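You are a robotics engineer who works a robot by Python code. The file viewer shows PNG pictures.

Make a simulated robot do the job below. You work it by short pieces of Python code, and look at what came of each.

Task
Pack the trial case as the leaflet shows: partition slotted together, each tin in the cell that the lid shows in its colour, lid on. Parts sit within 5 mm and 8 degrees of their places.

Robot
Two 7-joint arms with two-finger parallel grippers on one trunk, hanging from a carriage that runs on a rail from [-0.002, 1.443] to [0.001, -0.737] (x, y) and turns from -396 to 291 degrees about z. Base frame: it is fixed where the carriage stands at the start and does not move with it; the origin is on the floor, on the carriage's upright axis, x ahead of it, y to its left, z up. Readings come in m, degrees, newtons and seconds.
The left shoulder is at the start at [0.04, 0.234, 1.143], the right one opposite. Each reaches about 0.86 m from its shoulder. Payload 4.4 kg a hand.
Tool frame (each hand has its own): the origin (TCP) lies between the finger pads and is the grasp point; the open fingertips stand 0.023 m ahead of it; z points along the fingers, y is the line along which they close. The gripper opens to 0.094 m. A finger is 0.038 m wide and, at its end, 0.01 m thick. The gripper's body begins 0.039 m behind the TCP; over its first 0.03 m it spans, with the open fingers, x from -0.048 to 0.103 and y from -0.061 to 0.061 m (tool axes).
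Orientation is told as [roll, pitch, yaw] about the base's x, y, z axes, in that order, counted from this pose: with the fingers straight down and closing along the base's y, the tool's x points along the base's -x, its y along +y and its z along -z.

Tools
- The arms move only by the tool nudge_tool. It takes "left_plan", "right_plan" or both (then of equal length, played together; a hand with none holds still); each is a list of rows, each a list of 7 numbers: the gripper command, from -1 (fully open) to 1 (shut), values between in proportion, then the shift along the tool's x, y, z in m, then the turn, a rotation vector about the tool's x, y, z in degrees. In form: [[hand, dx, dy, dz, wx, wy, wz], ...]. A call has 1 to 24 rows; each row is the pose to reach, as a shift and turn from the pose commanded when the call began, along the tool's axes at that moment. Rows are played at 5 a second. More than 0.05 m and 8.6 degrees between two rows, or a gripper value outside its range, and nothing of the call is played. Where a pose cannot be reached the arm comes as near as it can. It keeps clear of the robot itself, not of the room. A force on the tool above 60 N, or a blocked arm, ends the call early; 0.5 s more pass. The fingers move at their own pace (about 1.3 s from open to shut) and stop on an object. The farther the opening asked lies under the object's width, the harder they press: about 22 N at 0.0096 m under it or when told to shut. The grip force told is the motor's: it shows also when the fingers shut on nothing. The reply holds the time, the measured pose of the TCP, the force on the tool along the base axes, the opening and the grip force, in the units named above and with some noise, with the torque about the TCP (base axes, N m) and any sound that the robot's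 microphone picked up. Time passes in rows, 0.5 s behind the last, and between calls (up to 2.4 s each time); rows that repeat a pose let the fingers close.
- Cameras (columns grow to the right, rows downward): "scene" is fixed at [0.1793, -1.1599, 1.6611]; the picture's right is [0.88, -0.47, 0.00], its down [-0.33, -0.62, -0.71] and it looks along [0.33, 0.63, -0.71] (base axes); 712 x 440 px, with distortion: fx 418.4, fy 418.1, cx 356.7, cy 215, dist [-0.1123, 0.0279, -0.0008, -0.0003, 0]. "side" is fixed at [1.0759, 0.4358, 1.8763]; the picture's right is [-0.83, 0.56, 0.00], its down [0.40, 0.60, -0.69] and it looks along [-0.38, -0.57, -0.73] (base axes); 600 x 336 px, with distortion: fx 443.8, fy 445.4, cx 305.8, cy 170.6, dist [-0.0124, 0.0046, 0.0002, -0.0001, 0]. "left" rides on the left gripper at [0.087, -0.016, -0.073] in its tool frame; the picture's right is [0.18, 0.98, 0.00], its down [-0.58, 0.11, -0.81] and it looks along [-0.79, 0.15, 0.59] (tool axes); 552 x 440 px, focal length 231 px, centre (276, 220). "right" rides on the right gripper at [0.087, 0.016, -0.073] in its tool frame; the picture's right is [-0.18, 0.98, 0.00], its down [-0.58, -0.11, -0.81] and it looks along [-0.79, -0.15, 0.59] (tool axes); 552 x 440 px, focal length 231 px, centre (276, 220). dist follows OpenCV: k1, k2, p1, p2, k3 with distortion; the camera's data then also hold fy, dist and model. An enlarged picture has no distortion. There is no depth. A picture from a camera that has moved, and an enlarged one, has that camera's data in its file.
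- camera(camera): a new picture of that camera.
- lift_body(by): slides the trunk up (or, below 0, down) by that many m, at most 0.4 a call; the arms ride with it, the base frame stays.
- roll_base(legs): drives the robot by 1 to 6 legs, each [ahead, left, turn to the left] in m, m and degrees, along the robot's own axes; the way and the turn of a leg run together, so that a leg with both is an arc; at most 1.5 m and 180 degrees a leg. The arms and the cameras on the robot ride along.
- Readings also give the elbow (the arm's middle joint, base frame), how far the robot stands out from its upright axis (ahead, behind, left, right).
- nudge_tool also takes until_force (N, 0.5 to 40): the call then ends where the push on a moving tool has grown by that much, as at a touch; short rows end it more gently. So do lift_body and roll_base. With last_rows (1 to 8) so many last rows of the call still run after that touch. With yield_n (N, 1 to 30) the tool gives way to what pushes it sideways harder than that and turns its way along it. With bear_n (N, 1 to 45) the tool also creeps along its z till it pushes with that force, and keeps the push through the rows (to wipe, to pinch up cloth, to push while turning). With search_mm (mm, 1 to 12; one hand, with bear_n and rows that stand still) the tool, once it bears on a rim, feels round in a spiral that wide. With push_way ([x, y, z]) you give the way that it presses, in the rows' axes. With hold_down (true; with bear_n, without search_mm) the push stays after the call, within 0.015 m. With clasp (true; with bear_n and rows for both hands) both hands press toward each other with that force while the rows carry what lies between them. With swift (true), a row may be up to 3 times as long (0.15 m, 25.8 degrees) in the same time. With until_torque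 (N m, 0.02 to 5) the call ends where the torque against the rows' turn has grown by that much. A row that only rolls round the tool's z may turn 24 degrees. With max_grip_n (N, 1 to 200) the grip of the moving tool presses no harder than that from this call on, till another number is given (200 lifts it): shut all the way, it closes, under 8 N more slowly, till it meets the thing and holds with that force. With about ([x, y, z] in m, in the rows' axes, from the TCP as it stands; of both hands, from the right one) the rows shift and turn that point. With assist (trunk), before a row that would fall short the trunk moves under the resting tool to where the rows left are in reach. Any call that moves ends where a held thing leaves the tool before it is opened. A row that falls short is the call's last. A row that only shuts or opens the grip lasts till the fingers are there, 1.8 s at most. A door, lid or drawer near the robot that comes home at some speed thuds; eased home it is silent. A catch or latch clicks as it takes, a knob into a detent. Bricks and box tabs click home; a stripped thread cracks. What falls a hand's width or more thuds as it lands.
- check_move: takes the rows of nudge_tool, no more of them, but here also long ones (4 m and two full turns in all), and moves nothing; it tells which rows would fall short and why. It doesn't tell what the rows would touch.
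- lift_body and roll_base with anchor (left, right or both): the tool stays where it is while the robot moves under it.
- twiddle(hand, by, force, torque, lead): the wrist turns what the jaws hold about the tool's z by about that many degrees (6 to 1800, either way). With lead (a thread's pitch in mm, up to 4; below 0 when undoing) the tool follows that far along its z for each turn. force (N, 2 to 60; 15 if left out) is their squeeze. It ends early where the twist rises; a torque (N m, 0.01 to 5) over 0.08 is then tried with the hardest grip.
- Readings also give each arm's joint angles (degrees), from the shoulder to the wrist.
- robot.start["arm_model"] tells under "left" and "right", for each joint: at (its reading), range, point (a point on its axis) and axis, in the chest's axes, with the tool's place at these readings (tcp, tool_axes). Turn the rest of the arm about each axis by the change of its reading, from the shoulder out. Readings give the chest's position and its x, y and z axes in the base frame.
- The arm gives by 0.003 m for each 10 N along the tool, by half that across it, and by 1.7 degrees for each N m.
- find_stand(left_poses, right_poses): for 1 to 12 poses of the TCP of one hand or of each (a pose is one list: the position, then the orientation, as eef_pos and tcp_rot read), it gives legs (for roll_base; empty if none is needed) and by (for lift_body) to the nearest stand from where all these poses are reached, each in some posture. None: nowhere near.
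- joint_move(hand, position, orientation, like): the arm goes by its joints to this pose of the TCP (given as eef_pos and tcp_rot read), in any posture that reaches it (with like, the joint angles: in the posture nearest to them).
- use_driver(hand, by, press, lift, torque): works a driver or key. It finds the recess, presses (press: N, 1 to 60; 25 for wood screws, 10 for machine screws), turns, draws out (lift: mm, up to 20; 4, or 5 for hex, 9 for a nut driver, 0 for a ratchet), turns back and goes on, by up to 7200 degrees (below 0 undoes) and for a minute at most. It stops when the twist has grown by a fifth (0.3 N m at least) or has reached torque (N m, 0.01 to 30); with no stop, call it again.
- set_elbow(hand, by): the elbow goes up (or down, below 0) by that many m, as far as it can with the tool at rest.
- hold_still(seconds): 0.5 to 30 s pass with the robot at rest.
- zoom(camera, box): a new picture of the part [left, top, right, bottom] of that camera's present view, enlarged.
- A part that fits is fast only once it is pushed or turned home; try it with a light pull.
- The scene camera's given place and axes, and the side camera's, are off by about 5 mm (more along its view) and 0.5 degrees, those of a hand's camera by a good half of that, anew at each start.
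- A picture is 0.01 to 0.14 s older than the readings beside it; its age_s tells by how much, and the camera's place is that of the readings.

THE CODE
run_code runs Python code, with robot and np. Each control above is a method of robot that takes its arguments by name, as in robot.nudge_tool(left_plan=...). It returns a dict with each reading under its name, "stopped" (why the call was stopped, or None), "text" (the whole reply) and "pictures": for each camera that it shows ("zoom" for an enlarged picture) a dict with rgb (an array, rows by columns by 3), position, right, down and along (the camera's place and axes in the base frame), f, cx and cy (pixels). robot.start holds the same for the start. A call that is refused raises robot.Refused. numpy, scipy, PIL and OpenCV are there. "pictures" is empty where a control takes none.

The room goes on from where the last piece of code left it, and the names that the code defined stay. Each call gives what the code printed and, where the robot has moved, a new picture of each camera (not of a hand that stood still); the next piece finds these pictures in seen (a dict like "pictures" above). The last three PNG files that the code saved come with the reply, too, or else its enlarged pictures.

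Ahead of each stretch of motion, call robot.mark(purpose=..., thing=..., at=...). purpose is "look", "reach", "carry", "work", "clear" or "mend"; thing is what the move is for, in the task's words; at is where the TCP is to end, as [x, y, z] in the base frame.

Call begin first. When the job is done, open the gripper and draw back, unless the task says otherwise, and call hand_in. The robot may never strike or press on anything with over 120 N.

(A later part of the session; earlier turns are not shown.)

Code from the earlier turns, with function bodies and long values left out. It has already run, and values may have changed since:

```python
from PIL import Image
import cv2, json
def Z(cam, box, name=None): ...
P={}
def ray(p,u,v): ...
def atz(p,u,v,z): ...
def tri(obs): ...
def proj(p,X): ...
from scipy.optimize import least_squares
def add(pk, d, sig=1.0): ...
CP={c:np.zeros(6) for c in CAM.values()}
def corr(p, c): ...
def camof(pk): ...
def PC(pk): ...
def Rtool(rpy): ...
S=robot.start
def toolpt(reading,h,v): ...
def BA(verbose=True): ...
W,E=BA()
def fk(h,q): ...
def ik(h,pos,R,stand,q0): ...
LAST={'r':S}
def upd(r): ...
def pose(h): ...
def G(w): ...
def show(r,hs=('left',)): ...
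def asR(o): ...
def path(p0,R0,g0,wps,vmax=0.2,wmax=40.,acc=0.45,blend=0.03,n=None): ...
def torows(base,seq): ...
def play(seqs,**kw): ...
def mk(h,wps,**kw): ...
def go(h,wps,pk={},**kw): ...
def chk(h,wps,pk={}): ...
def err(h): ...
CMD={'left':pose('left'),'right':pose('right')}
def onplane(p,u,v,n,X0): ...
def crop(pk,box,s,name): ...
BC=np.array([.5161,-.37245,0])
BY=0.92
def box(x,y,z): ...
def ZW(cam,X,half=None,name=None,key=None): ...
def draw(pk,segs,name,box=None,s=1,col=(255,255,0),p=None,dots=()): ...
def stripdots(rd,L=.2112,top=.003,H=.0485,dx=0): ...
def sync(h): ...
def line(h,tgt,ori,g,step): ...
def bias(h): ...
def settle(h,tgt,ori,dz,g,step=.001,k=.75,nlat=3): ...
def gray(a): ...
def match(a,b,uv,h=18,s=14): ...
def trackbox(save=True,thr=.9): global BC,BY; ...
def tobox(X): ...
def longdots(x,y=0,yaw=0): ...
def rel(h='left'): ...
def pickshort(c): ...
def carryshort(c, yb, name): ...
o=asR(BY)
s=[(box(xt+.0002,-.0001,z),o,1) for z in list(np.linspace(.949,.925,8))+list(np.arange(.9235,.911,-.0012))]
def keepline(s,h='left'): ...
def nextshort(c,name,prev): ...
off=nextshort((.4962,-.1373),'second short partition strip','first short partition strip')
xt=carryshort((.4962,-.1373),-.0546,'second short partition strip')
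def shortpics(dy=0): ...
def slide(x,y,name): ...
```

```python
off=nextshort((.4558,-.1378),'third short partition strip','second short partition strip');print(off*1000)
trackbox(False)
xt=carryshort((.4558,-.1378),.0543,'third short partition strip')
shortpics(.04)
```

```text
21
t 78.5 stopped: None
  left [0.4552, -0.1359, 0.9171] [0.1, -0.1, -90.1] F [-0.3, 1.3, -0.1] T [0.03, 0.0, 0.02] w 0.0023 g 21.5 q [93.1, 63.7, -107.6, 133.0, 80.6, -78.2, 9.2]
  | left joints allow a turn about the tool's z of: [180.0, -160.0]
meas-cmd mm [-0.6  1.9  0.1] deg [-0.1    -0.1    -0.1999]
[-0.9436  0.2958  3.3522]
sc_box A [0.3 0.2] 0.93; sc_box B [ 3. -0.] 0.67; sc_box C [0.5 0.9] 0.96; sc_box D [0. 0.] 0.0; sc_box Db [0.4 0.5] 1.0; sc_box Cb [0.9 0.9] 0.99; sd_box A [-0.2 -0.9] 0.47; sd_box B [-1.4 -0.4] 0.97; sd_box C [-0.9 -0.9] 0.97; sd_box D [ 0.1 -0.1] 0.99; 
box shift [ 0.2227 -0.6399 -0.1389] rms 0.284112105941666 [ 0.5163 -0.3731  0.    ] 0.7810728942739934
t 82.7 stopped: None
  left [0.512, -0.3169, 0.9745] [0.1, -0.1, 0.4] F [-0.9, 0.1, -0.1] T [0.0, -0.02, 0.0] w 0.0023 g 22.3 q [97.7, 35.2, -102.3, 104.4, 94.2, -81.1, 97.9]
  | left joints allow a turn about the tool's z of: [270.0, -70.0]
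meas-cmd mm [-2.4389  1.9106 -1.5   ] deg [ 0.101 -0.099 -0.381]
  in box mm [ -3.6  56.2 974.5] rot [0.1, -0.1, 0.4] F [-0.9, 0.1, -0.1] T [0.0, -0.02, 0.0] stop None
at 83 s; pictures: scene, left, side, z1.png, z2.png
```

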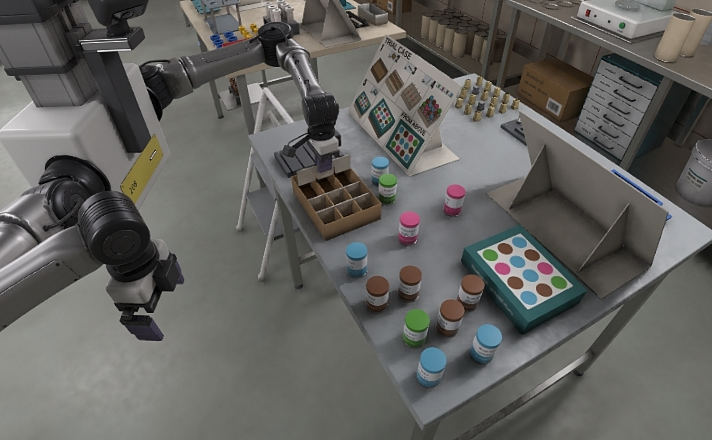

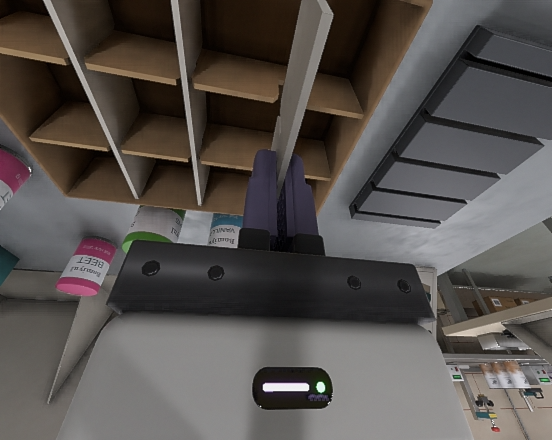

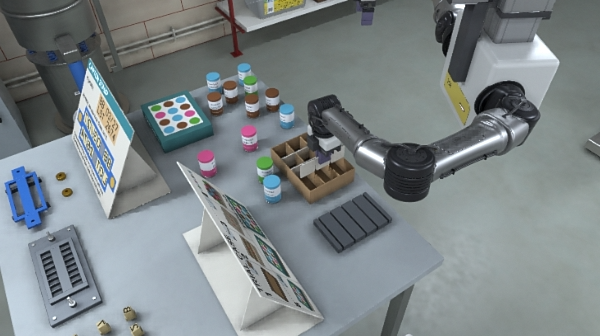

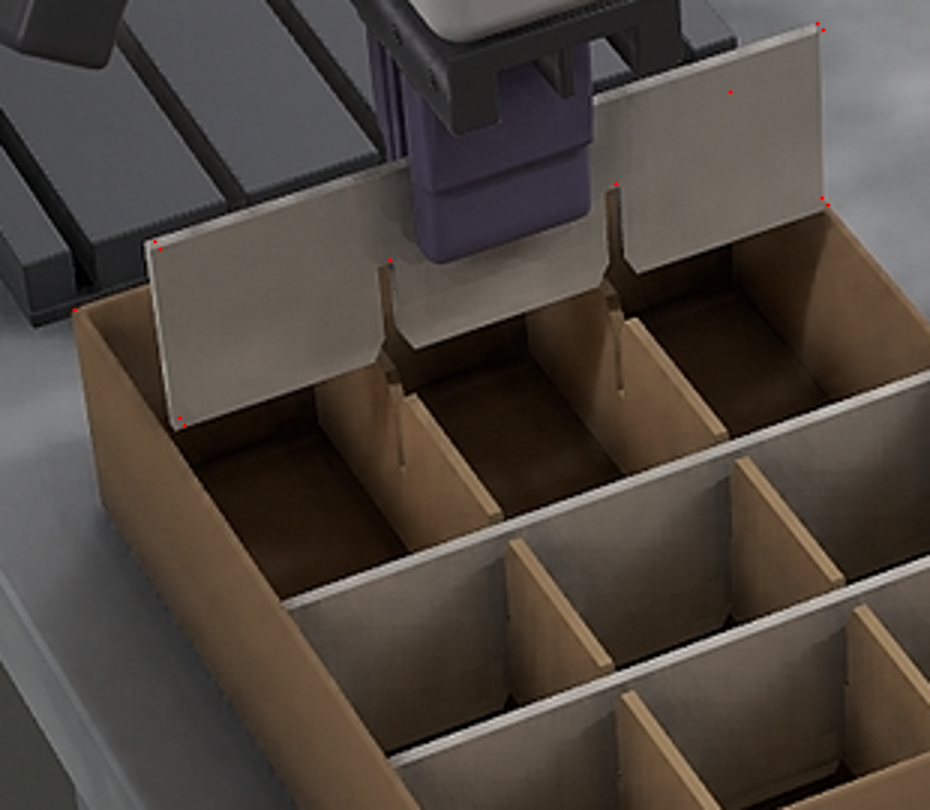

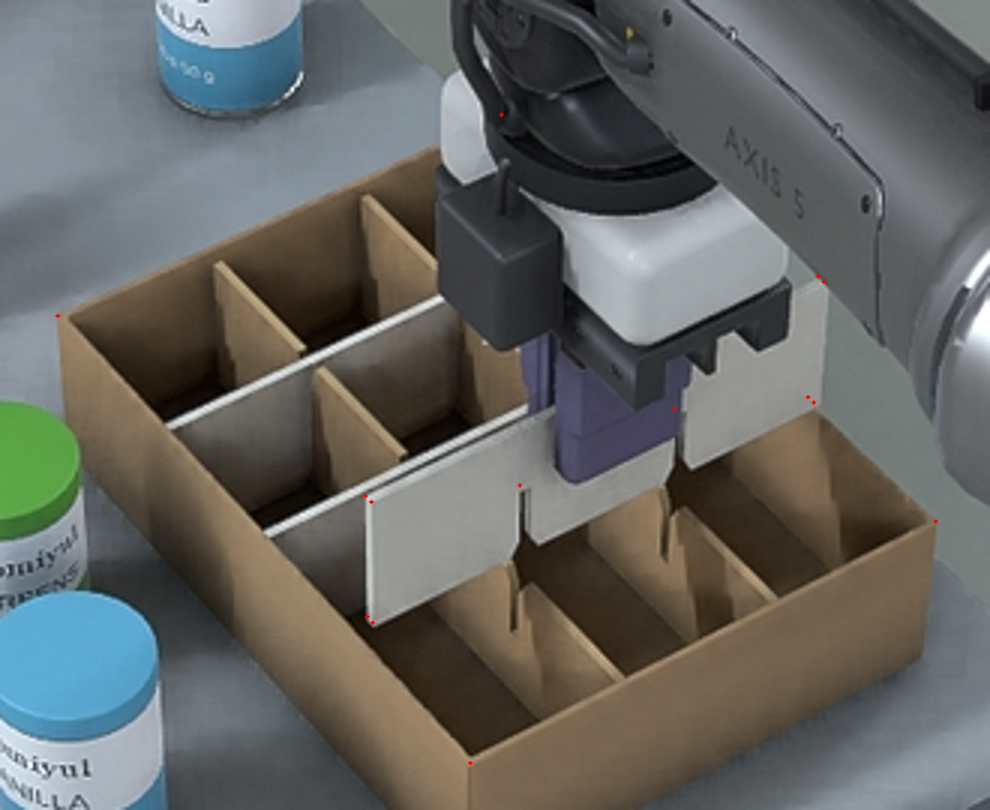

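```python
r=slide(xt+.0007,.0539,'third short partition strip')
shortpics(.04)
```

```text
in box mm [ -1.   53.9 916. ] rot [0.2, -0.1, 0.9] F [-0.2, 0.0, 0.4] T [0.02, -0.02, 0.0] stop stopped in row 22 (left hand): the force on the tool changed by as much as was asked; the commanded pose now lies on the row's line, as far along as the tool got
at 88 s; pictures: scene, left, side, z1.png, z2.png
```

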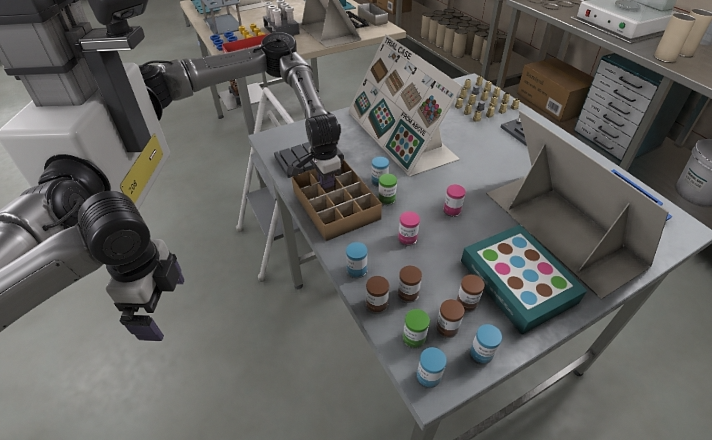

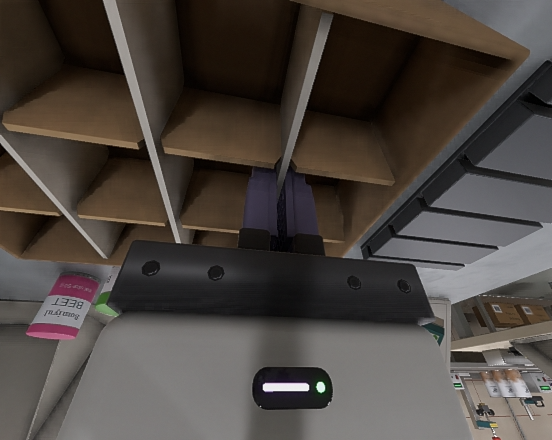

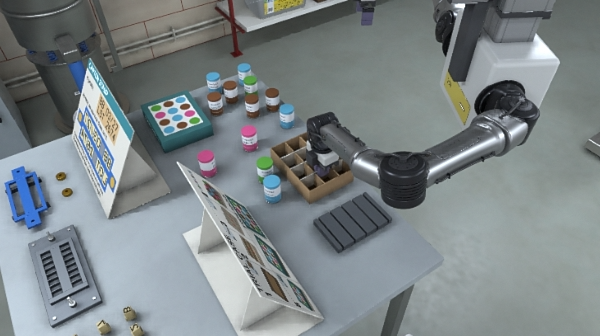

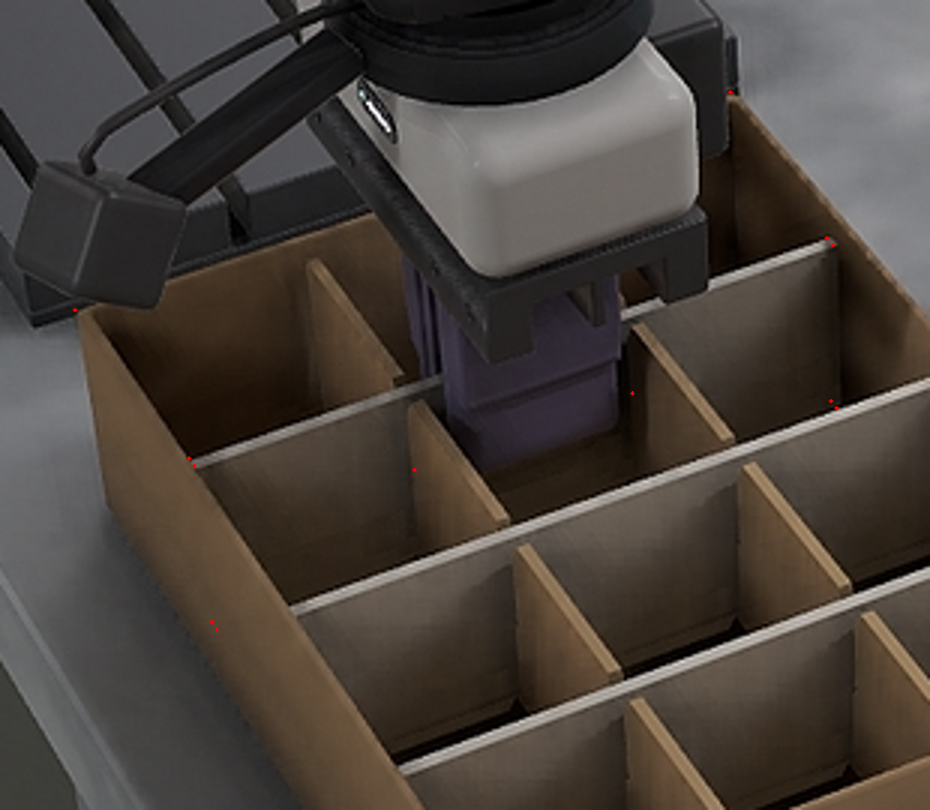

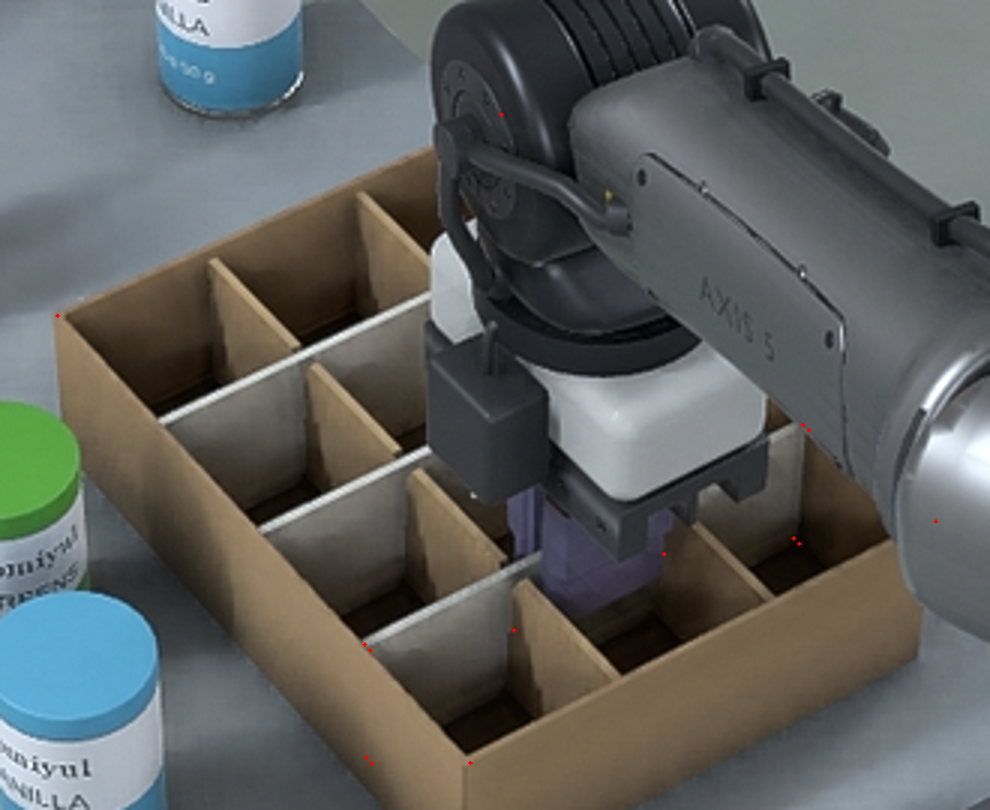

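```python
def circ(c,r,z,n=48): 
    a=np.linspace(0,2*np.pi,n+1);q=np.stack([c[0]+r*np.cos(a),c[1]+r*np.sin(a),np.full(n+1,z)],1);return list(zip(q[:-1],q[1:]))
ZW('scene',W['pink1']-[0,0,.037],key='sc_k');ZW('side',W['pink1']-[0,0,.037],key='sd_k')
dd=lambda:[a for a,b in circ(W['pink1'],.0235,.9366,24)+circ(W['pink1'],.0235,.861,24)]
draw('sc_k',[],'z1.png',(270,110,450,330),4,dots=dd())
draw('sd_k',[],'z2.png',(220,70,380,260),4,dots=dd())
sc,sd=corr(S['pictures']['scene'],CP['scene']),corr(S['pictures']['side'],CP['side'])
print('leaflet top right',tri([(sc,464,83),(sd,177,162)]))
print('leaflet bottom right',atz(sc,410,174,.861),'bottom left',atz(sc,348,111,.861),atz(sd,323,318,.861))
print('sign base',atz(sc,488,194,.863),atz(sc,599,299,.863))
print('sign top',tri([(sc,521,111),(sd,90,58)]),tri([(sc,669,213),(sd,90,58)]),tri([(sc,521,111),(sd,73,130)]))
qn=np.array(LAST['r']['left_joint angles'])
for st in [(-.62,-29.2,1.139)]:
    for n in ['blue1','blue2','blue3','blue4','brown3','pink2','green2']:
        for yaw in (0,-90):
            q,e,el=ik('left',W[n]+[0,0,.008],Rtool([0,0,yaw]),st,qn);print(n,yaw,np.round(q),round(e,1),el)
    for c in [(-.0545,.082),(-.0545,-.082),(.0545,.082)]:
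        for yaw in (0,-90):
            q,e,el=ik('left',box(*c,1.03),Rtool([0,0,yaw]),st,qn);print(c,yaw,np.round(q),round(e,1),el)
```

```text
leaflet top right (array([ 0.9173, -0.3646,  1.129 ]), [3.3, 3.3])
leaflet bottom right [ 0.774  -0.3574  0.861 ] bottom left [0.7747 0.0614 0.861 ] [0.7703 0.0495 0.861 ]
sign base [ 0.9225 -0.5428  0.863 ] [ 0.915  -0.9534  0.863 ]
sign top (array([ 0.9309, -0.641 ,  1.2306]), [77.8, 77.8]) (array([ 0.9635, -0.957 ,  1.1222]), [0.8, 0.8]) (array([ 1.0472, -0.5365,  1.1343]), [63.1, 63.1])
blue1 0 [  98.   57. -106.  130.   88.  -80.  101.] 0.0 [ 0.4933 -0.2854  1.1622]
blue1 -90 [  99.   57. -107.  130.   88.  -80.   11.] 0.0 [ 0.4933 -0.2859  1.1652]
blue2 0 [ 91.   6. -99.  53.  96. -83.  76.] 0.0 [ 0.4798 -0.6137  1.1405]
blue2 -90 [ 90.   6. -98.  53.  95. -84. -14.] 0.0 [ 0.4801 -0.6132  1.1372]
blue3 0 [  93.   10. -100.   82.   95.  -81.  101.] 0.0 [ 0.4927 -0.5867  1.1558]
blue3 -90 [ 92.  10. -99.  82.  94. -82.  11.] 0.0 [ 0.4932 -0.5859  1.1501]
blue4 0 [  97.   81. -103.   92.   91.  -84.   40.] 0.0 [ 0.4068 -0.1612  1.1429]
blue4 -90 [  97.   81. -103.   92.   91.  -84.  -50.] 0.0 [ 0.4068 -0.1612  1.1428]
brown3 0 [  93.   23. -101.   69.   96.  -82.   74.] 0.0 [ 0.5184 -0.505   1.1491]
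brown3 -90 [ 92.  23. -99.  69.  95. -83. -16.] 0.0 [ 0.5186 -0.5043  1.1447]
pink2 0 [  92.   44. -101.   55.   97.  -83.   39.] 0.0 [ 0.5189 -0.3668  1.1424]
pink2 -90 [ 91.  44. -99.  55.  96. -84. -51.] 0.0 [ 0.5188 -0.3663  1.1396]
green2 0 [  97.   75. -104.   98.   91.  -83.   52.] 0.0 [ 0.4315 -0.1869  1.1474]
green2 -90 [  97.   75. -104.   99.   91.  -83.  -38.] 0.0 [ 0.4315 -0.1868  1.1472]
(-0.0545, 0.082) 0 [ 100.  111.  -86.  132.   96. -102.   50.] 0.0 [ 0.2321 -0.0687  1.1228]
(-0.0545, 0.082) -90 [ 101.  111.  -88.  132.   96. -102.  -40.] 0.0 [ 0.2328 -0.069   1.1188]
(-0.0545, -0.082) 0 [105.  85. -95. 137.  98. -96.  81.] 0.0 [ 0.3834 -0.1412  1.1528]
(-0.0545, -0.082) -90 [104.  85. -94. 137.  98. -96.  -9.] 0.0 [ 0.3834 -0.1412  1.1524]
(0.0545, 0.082) 0 [ 101.   98.  -91.  111.   92. -100.   43.] 0.0 [ 0.3129 -0.0966  1.134 ]
(0.0545, 0.082) -90 [ 102.   98.  -91.  111.   92. -100.  -47.] 0.0 [ 0.3128 -0.0966  1.1338]
at 88 s; pictures: z1.png, z2.png
```

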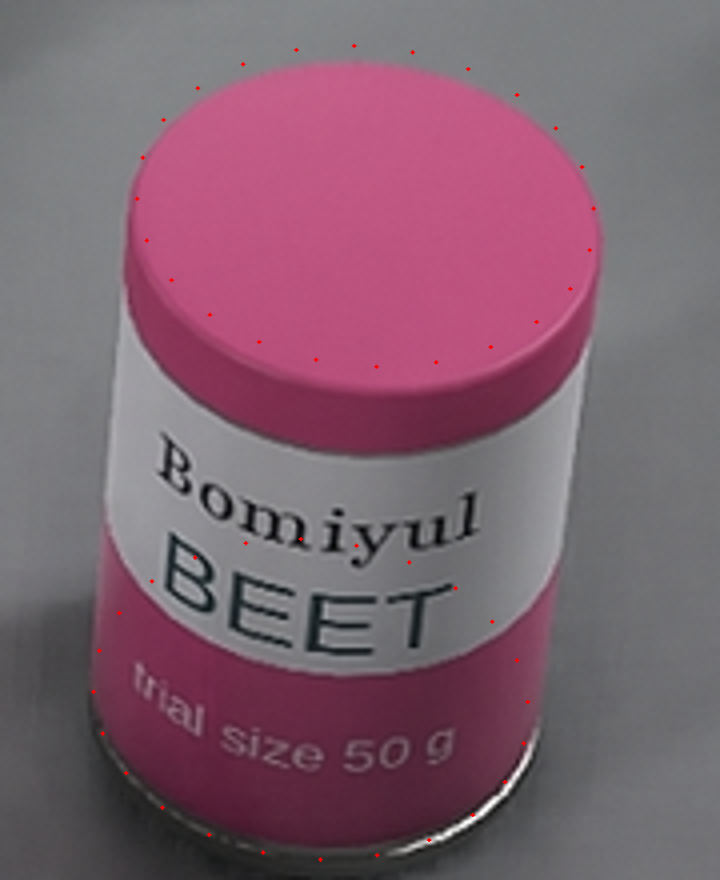

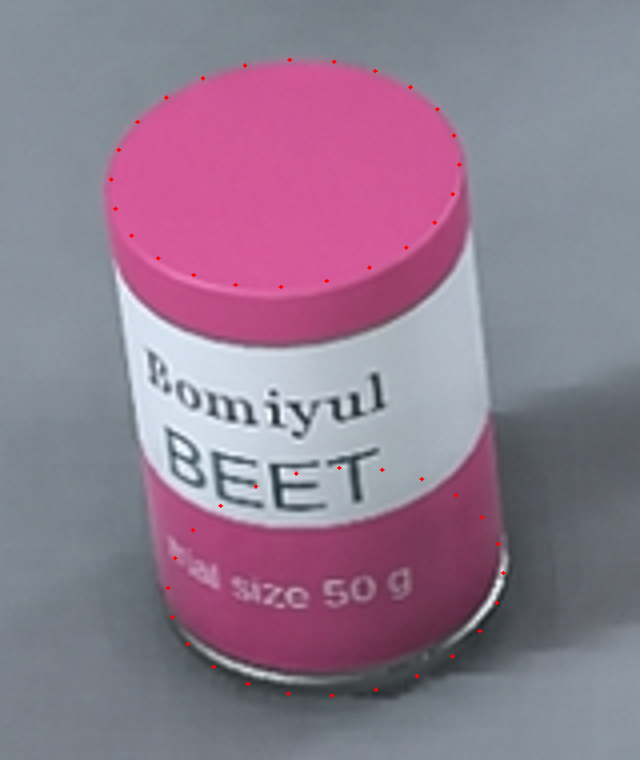

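```python
from scipy.ndimage import map_coordinates
def lab(a): 
    L=cv2.cvtColor(np.ascontiguousarray(a).astype(np.float32)/255,cv2.COLOR_RGB2Lab);return cv2.GaussianBlur(L,(0,0),1.0)
def edges(L,uv,nrm,k):
    t=np.arange(-k,k+.01,.5);pts=uv[:,None,:]+t[None,:,None]*nrm[:,None,:]
    v=np.stack([map_coordinates(L[...,c],[pts[...,1],pts[...,0]],order=1,mode='nearest') for c in range(3)],-1)
    g=np.linalg.norm(v[:,2:]-v[:,:-2],axis=2);tt=t[1:-1]
    j=(g*np.exp(-.5*(tt/(k*1.0))**2)).argmax(1);j=np.clip(j,1,len(tt)-2);i=np.arange(len(j))
    a,b,c=g[i,j-1],g[i,j],g[i,j+1];d=np.clip(.5*(a-c)/np.minimum(a-2*b+c,-1e-6),-1,1)
    return tt[j]+.5*d,b
def efit(pics,model,x0,ks=(9,5,3,2),prior=None,gmin=1.5,mask=None):
    """model(x,p)->(pts3d,tangents3d)"""
    x=np.array(x0,float);Ls=[lab(p['rgb']) for p in pics]
    for k in ks:
        D=[]
        for p,L in zip(pics,Ls):
            X,T=model(x,p);uv=proj(p,X);t=proj(p,X+1e-4*T)-uv;t/=np.linalg.norm(t,axis=1)[:,None];n=np.stack([-t[:,1],t[:,0]],1)
            d,g=edges(L,uv,n,k);ok=(g>gmin)&(uv[:,0]>k)&(uv[:,1]>k)&(uv[:,0]<L.shape[1]-k)&(uv[:,1]<L.shape[0]-k)
            if mask: ok&=mask(p,X,uv)
            D.append((uv+d[:,None]*n,n,ok))
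        def f(x):
            r=[(((proj(p,model(x,p)[0])-e)*n).sum(1))[ok] for p,(e,n,ok) in zip(pics,D)]
            if prior is not None: r.append((x-x0)/np.array(prior))
            return np.concatenate(r)
        s=least_squares(f,x,loss='cauchy',f_scale=.7,x_scale=.001);x=s.x
    return x,float(np.median(np.abs(s.fun))),len(s.fun)
def arcs(c,r,z,p,a0,a1,n):
    az=np.arctan2(p['position'][1]-c[1],p['position'][0]-c[0]);a=az+np.radians(np.linspace(a0,a1,n))
    return np.stack([c[0]+r*np.cos(a),c[1]+r*np.sin(a),np.full(n,z)],1),np.stack([-np.sin(a),np.cos(a),0*a],1)
def capmodel(x,p):
    A=arcs(x,x[3]-.0003,x[2]-.0003,p,100,260,30);B=arcs(x,x[3],x[2]-x[4],p,-75,75,30)
    return np.r_[A[0],B[0]],np.r_[A[1],B[1]]
TN=['blue1','blue2','blue3','blue4','brown1','brown2','brown3','brown4','green1','green2','pink1','pink2']
TIN={};ims=[]
for n in TN:
    ZW('scene',W[n]-[0,0,.03],key='sc_k');ZW('side',W[n]-[0,0,.03],key='sd_k')
    x0=np.r_[W[n][0]-.0004,W[n][1]-.0007,.9348,.024,.0095]
    x,m,k=efit([PC('sc_k'),PC('sd_k')],capmodel,x0,prior=[.003,.003,.002,.001,.001])
    TIN[n]=x;print(n,x,round(m,2),k,(x[:2]-W[n][:2])*1000)
    row=[]
    for pk in('sc_k','sd_k'):
        uv=proj(PC(pk),x[:3]).astype(int);row.append(draw(pk,[],None,(uv[0]-80,uv[1]-60,uv[0]+80,uv[1]+90),1,dots=capmodel(x,PC(pk))[0][::3]))
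    ims.append(np.hstack(row))
Image.fromarray(np.vstack([np.hstack(ims[i:i+3]) for i in range(0,12,3)])).save('z1.png')
```

```text
blue1 [ 0.4621 -0.6056  0.9352  0.0243  0.0099] 0.18 125 [0.6873 0.3412]
blue2 [ 0.5882 -0.9215  0.9353  0.0243  0.0101] 0.17 125 [-0.1211 -1.229 ]
blue3 [ 0.4637 -0.9099  0.9353  0.0243  0.01  ] 0.2 125 [-0.6696 -1.2249]
blue4 [ 0.6756 -0.3443  0.935   0.0244  0.0097] 0.2 125 [1.1938 1.2417]
brown1 [ 0.4565 -0.7131  0.9349  0.0244  0.0094] 0.09 125 [-0.095  -0.5499]
brown2 [ 0.5338 -0.7224  0.9351  0.0243  0.0095] 0.2 125 [-0.0227 -0.9351]
brown3 [ 0.6375 -0.8073  0.9349  0.0244  0.0095] 0.11 125 [ 0.2288 -0.7453]
brown4 [ 0.5599 -0.8384  0.935   0.0244  0.0095] 0.18 125 [ 0.1821 -1.1108]
green1 [ 0.4843 -0.8242  0.9351  0.0244  0.0094] 0.17 125 [-0.0933 -0.2537]
green2 [ 0.6543 -0.4222  0.9351  0.0243  0.0095] 0.28 125 [0.4899 0.95  ]
pink1 [ 0.6249 -0.5767  0.9352  0.0243  0.0095] 0.19 125 [-0.5022 -1.0049]
pink2 [ 0.7902 -0.5468  0.9351  0.0244  0.0095] 0.12 125 [ 0.3619 -0.6339]
at 88 s; pictures: z1.png
```

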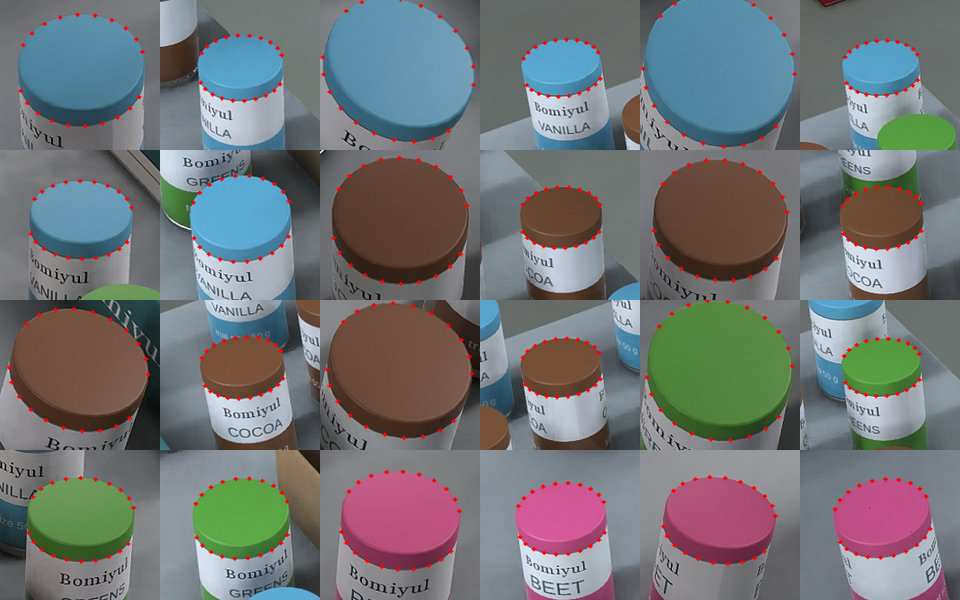

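```python
p,R=CMD['left']
robot.mark(purpose='clear',thing='third short partition strip',at=(p+[0,0,.05]).tolist())
r=play({'left':[(p,R,G(.026))]})
t=TIN['blue4'];tgt=np.array([t[0],t[1],.943])
robot.mark(purpose='reach',thing='blue tin',at=tgt.tolist())
s=mk('left',[(p+[0,0,.072],R,G(.026),.12,.02),(tgt+[0,0,.045],BY,G(.066),.16,.015),(tgt,BY,G(.066),.07)])
s+=[(tgt,asR(BY),1.0)]*2
print(len(s),robot.check_move(left_plan=torows(CMD['left'],s))['text'])
r=play({'left':s});show(r);err('left')
trackbox()
P['l_t']=Z('left',[170,40,390,220],'z3.png')
```

```text
15 every row is in reach
t 92.9 stopped: None
  left [0.6762, -0.3443, 0.942] [0.1, -0.1, 0.9] F [-0.5, 0.0, 0.1] T [0.01, -0.01, 0.0] w 0.0476 g 22.2 q [91.1, 25.4, -100.8, 63.7, 95.4, -81.3, 67.9]
  | left joints allow a turn about the tool's z of: [240.0, -100.0]
meas-cmd mm [ 0.5723 -0.027  -1.    ] deg [ 0.1015 -0.0985  0.119 ]
sc_box A [2.9 0.2] 0.58; sc_box B [ 7.3 -0.2] 0.58; sc_box C [2.3 1.6] 0.95; sc_box D [0. 0.] 0.0; sc_box Db [2.1 1.3] 1.0; sc_box Cb [2.9 1.6] 0.99; sd_box A [0. 0.] 0.0; sd_box B [-3.  -0.9] 0.75; sd_box C [0. 0.] 0.0; sd_box D [-0.5 -0.8] 0.99; 
box shift [ 0.9267 -1.6095 -0.1899] rms 0.3997761111629167 [ 0.517  -0.3741  0.    ] 0.7300825196411316
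at 93 s; pictures: scene, left, side, z1.png, z2.png, z3.png
```

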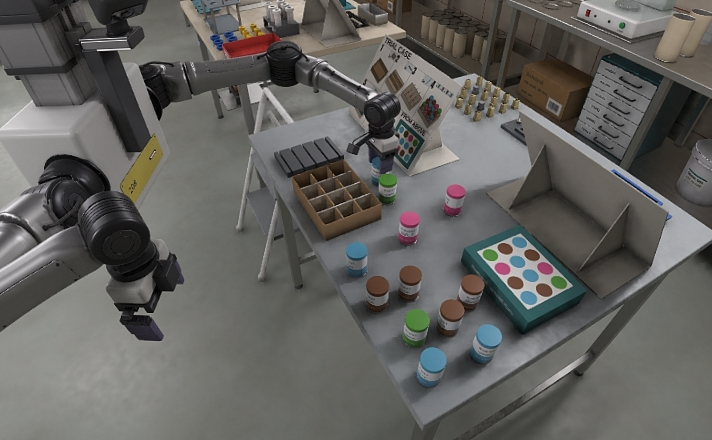

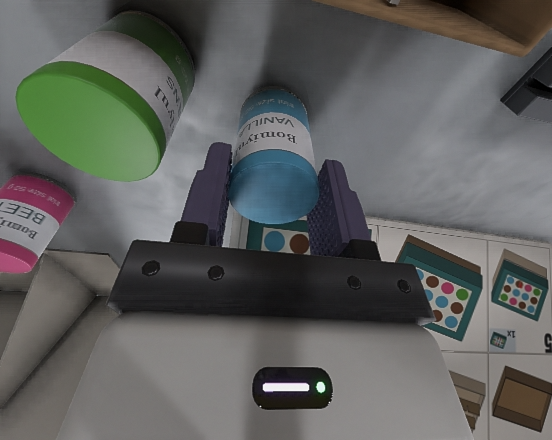

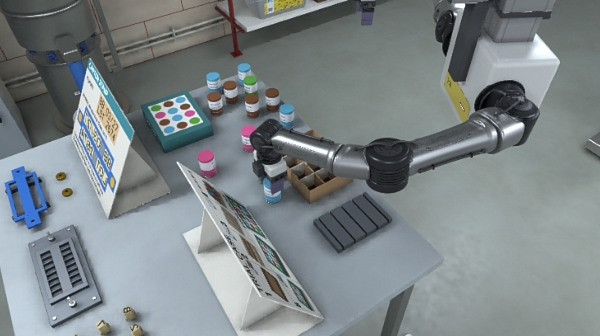

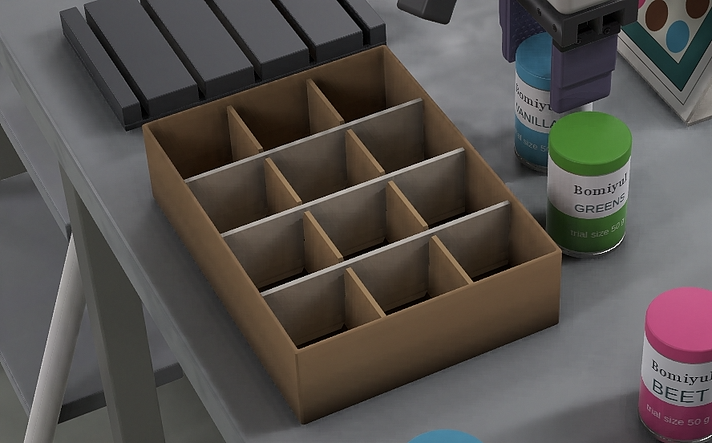

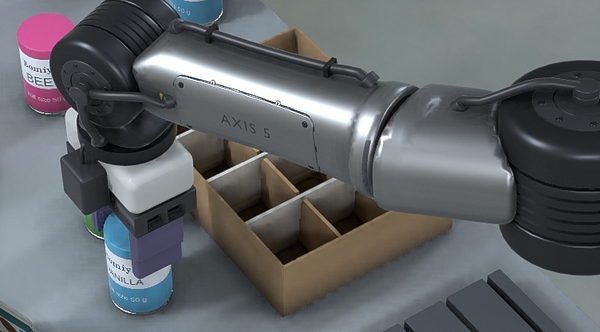

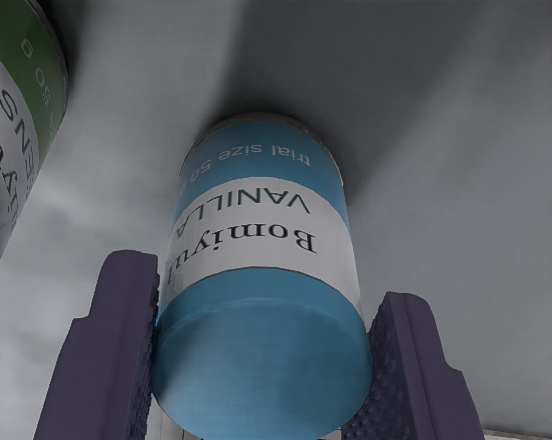

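```python
PITCH=.0545;ZP=.9132
def gridpts(x,p,sep=False):
    # x: cx,cy,yaw(rad),pitch
    pts=[];T=[];e=.0014
    for yy in(-1,0,1):
        for xx in(-1,0,1):
            for u in np.linspace(-.017,.017,5):
                for s in(-e,e): pts.append([xx*x[3]+u,yy*x[3]+s]);T.append([1,0])
    for xx in(-.5,.5):
        for yy in(-1.5,-.5,.5,1.5):
            for u in np.linspace(-.015,.015,5):
                for s in(-e,e): pts.append([xx*x[3]+s,yy*x[3]+u]);T.append([0,1])
    c,s=np.cos(x[2]),np.sin(x[2]);R=np.array([[c,-s],[s,c]]);pts=np.array(pts)@R.T+x[:2];T=np.array(T)@R.T
    return np.c_[pts,np.full(len(pts),x[4])],np.c_[T,np.zeros(len(T))]
x0=np.r_[BC[:2],np.radians(BY),PITCH,ZP]
x,m,k=efit([PC('sc_cur'),PC('sd_cur')],gridpts,x0,ks=(2,1.5,1.5),prior=[.003,.003,.01,.001,.002]);print(x,np.degrees(x[2]),m,k,tobox(np.r_[x[:2],0])*1000)
draw('sc_cur',[],'z1.png',(170,60,530,350),3,dots=gridpts(x,None)[0])
GRID=x
def tinmodel(x,p):
    # x: x,y,ztop,r,hcap,hlabel,hfoot
    A=arcs(x,x[3],x[2]-x[4],p,-70,70,15);B=arcs(x,x[3],x[2]-x[5],p,-70,70,25);C=arcs(x,x[3],x[2]-x[6],p,-70,70,15)
    d=np.hypot(*(p['position'][:2]-x[:2]));a=np.degrees(np.arccos(x[3]/d));Sx=[]
    for z in np.linspace(.014,.066,14): Sx.append(arcs(x,x[3],x[2]-z,p,-a,a,2)[0])
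    Sx=np.concatenate(Sx)
    return np.r_[A[0],B[0],C[0],Sx],np.r_[A[1],B[1],C[1],np.tile([0,0,1.],(len(Sx),1))]
for n in['blue1','brown1']:
    ZW('scene',TIN[n][:3]-[0,0,.03],key='sc_k');ZW('side',TIN[n][:3]-[0,0,.03],key='sd_k')
    x0=np.r_[TIN[n][:3],.024,.0097,.044,.0705]
    x,m,k=efit([PC('sc_k'),PC('sd_k')],tinmodel,x0,ks=(6,3,2),prior=[.002,.002,.00003,.001,.002,.004,.003]);print(n,x,m,k,(x[:3]-TIN[n][:3])*1000)
draw('sc_k',[],'z2.png',(230,80,480,360),3,dots=tinmodel(x,PC('sc_k'))[0]);TM=x[3:]
```

```text
[ 0.5167 -0.3747  0.0128  0.0545  0.9132] 0.7354244572373576 0.24468896621894293 263 [-0.3723 -0.6279  0.    ]
blue1 [ 0.4622 -0.6057  0.9352  0.0242  0.01    0.043   0.0702] 0.17221732462087155 169 [ 0.0998 -0.052   0.    ]
brown1 [ 0.4564 -0.7131  0.9349  0.0242  0.0095  0.0428  0.0699] 0.15935478721959973 166 [-0.03    0.0554  0.0001]
at 93 s; pictures: z1.png, z2.png
```

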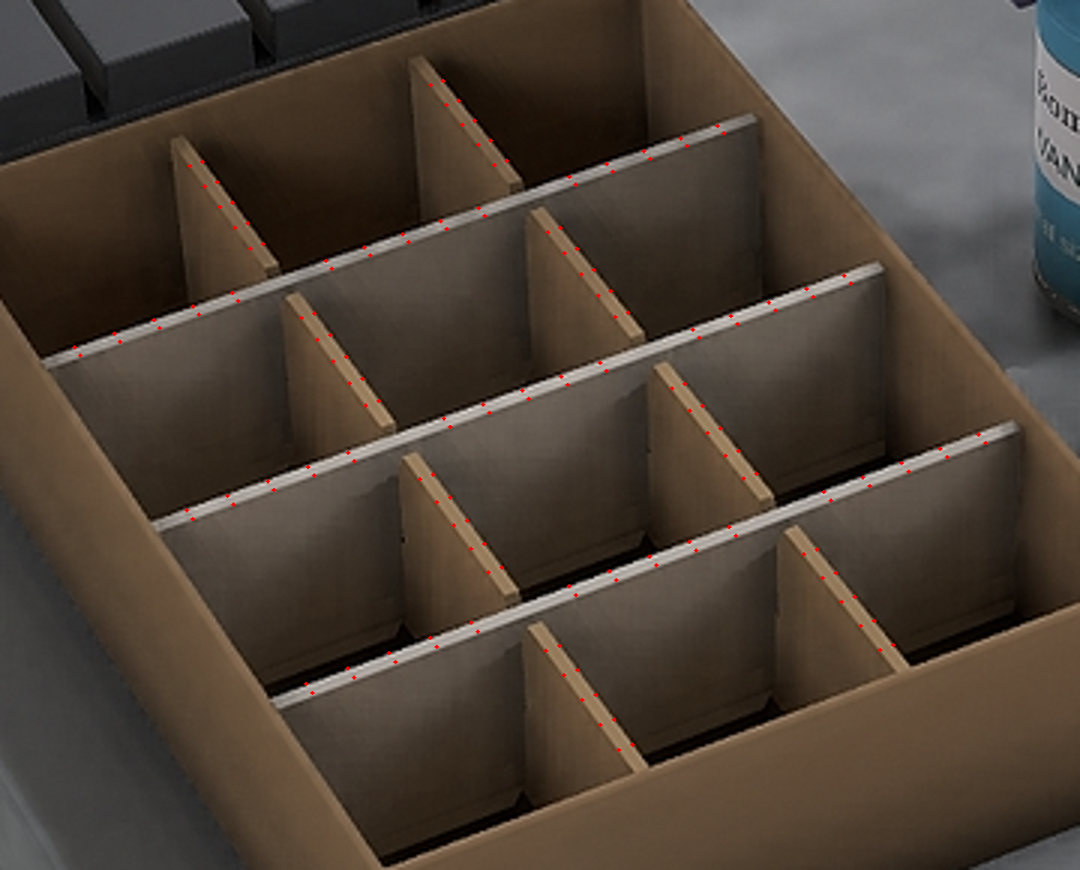

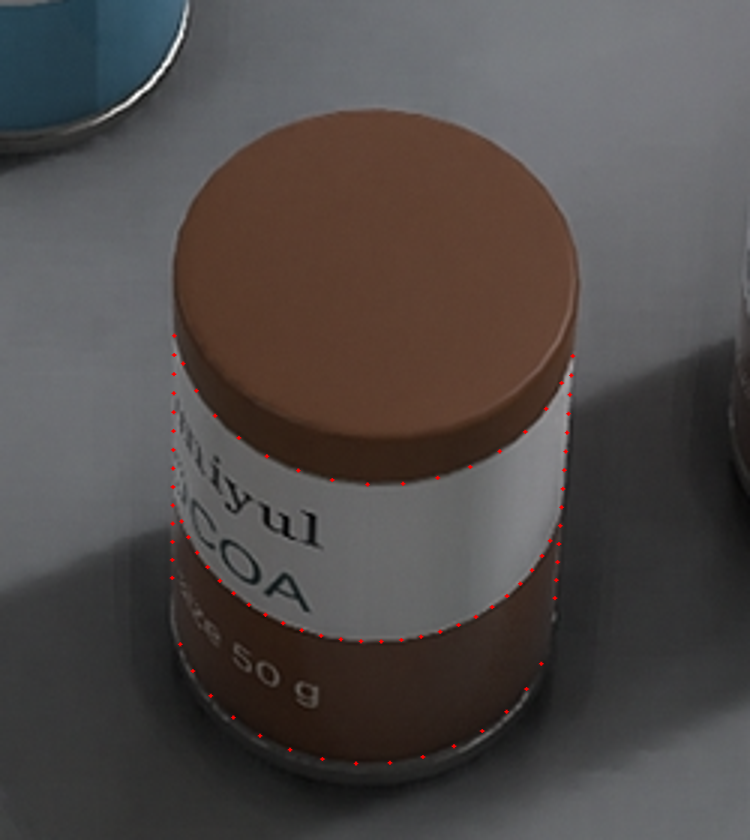

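```python
GOFF=np.array([-.0003,-.0005])
def cell(i,j,z):
    x=(i-1)*PITCH;y=(1.5-j)*PITCH
    return box(x+GOFF[0]*(1 if i==1 else .5),y+GOFF[1]*(1 if j in(1,2) else .5),z)
TM=np.array([.0242,.0097,.0429,.0700])
def heldmodel(x,p):
    xx=np.r_[x[:3],TM];B=arcs(xx,TM[0],x[2]-TM[2],p,-70,70,30);C=arcs(xx,TM[0],x[2]-TM[3],p,-70,70,15)
    d=np.hypot(*(p['position'][:2]-x[:2]));a=np.degrees(np.arccos(TM[0]/d))
    Sx=np.concatenate([arcs(xx,TM[0],x[2]-z,p,-a,a,2)[0] for z in np.linspace(.026,.064,12)])
    return np.r_[B[0],C[0],Sx],np.r_[B[1],C[1],np.tile([0,0,1.],(len(Sx),1))]
def checktin(i,j,dz=.008):
    c=(CMD['left'][0]+pose('left')[0])/2-[0,0,dz]
    ZW('scene',c-[0,0,.055],key='sc_k');ZW('side',c-[0,0,.055],key='sd_k')
    x,m,k=efit([PC('sc_k'),PC('sd_k')],heldmodel,c,ks=(7,4,2,2),prior=[.003,.003,.003])
    tg=cell(i,j,0);e=x[:2]-tg[:2]
    print('tin',x,'fit',round(m,2),k,'tin-cell mm',e*1000,'tin-cmd',(x-CMD['left'][0])*1000,'tin-read',(x-pose('left')[0])*1000)
    ims=[]
    G_=gridpts(np.r_[box(*GOFF,0)[:2],np.radians(BY),PITCH,ZP],None)[0]
    for pk in('sc_k','sd_k'):
        uv=proj(PC(pk),x-[0,0,.055]).astype(int)
        ims.append(draw(pk,[],None,(uv[0]-130,uv[1]-130,uv[0]+130,uv[1]+130),2,dots=np.r_[heldmodel(x,PC(pk))[0],G_[np.linalg.norm(G_[:,:2]-x[:2],axis=1)<.06]]))
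    Image.fromarray(np.hstack(ims)).save('z1.png')
    return x,e
def carrytin(i,j,yaw,name,zh=1.005,zc=1.04):
    p,R=CMD['left'];tg=cell(i,j,zh)
    robot.mark(purpose='carry',thing=name,at=cell(i,j,.945).tolist())
    a=p.copy();a[2]=zc+.005
    r=go('left',[(a,R,1,.15,.022),(cell(i,j,zc+.005),yaw+BY,1,.22,.018),(tg,yaw+BY,1,.06)]);err('left')
    return checktin(i,j)
x,e=carrytin(2,0,0,'blue tin')
```

```text
t 95.5 stopped: None
  left [0.5677, -0.2929, 1.0048] [0.2, -0.1, 0.9] F [0.6, 0.0, -0.8] T [-0.01, 0.01, 0.01] w 0.0476 g 21.7 q [99.3, 38.8, -100.3, 97.6, 96.5, -84.9, 88.0]
  | left joints allow a turn about the tool's z of: [260.0, -80.0]
meas-cmd mm [-2.6338 -1.0264 -0.2   ] deg [ 0.2014 -0.0971  0.1701]
tin [ 0.5684 -0.2934  0.9981] fit 0.37 134 tin-cell mm [-1.8855 -1.4778] tin-cmd [-1.8855 -1.4778 -6.901 ] tin-read [ 0.7483 -0.4514 -6.701 ]
at 96 s; pictures: scene, left, side, z1.png
```

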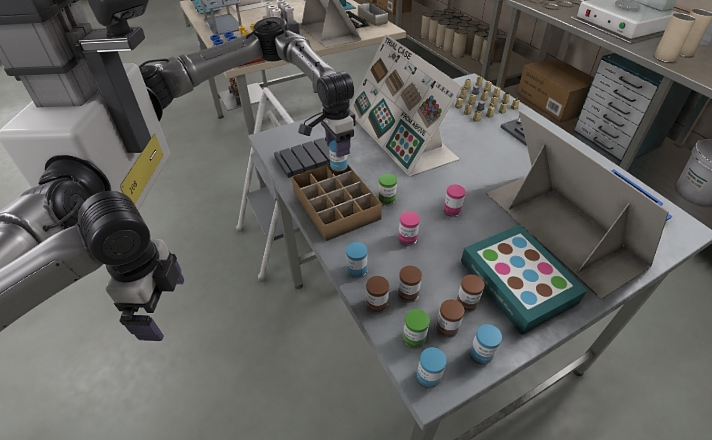

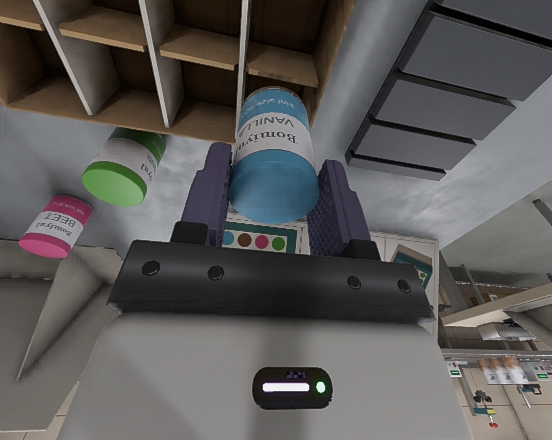

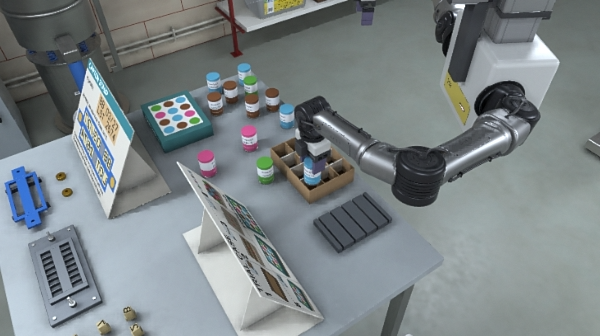

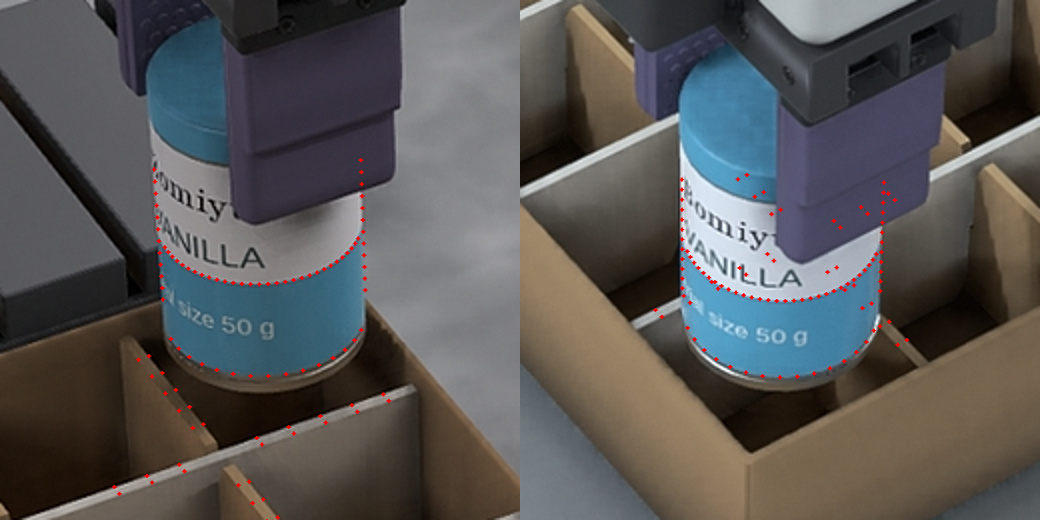

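```python
def heldmodel2(x,p):
    X,T=heldmodel(x[:3],p);h=X[:,2]-(x[2]-.073);X=X.copy();X[:,0]+=h*x[3];X[:,1]+=h*x[4];X[:,2]-=(X[:,0]-x[0])*x[3]+(X[:,1]-x[1])*x[4];return X,T
x2,m,k=efit([PC('sc_k'),PC('sd_k')],heldmodel2,np.r_[x,0,0],ks=(3,2,2),prior=[.003,.003,.003,.02,.02]);print(x2,np.degrees(x2[3:]),m,(x2[:3]-x)*1000)
g0=np.r_[box(*GOFF,0)[:2],np.radians(BY),PITCH,ZP]
g,m,k=efit([PC('sc_k'),PC('sd_k')],gridpts,g0,ks=(3,2,2),prior=[.003,.003,.002,.0001,.0001]);print(g,(g-g0)*1000,m,k)
for pk,f in(('sc_k','z1.png'),('sd_k','z2.png')):
    uv=proj(PC(pk),x-[0,0,.055]).astype(int)
    draw(pk,[],f,(uv[0]-110,uv[1]-110,uv[0]+110,uv[1]+140),4,dots=np.r_[heldmodel2(x2,PC(pk))[0],gridpts(g0,None)[0]])
```

```text
[ 0.5684 -0.2934  0.9981  0.0011  0.0015] [0.0653 0.0873] 0.34481508688499407 [-0.0506 -0.0679 -0.0071]
[ 0.5167 -0.3747  0.0135  0.0544  0.9132] [-0.0323 -0.1464  0.765  -0.0919 -0.0254] 0.32854501163699584 203
at 96 s; pictures: z1.png, z2.png
```

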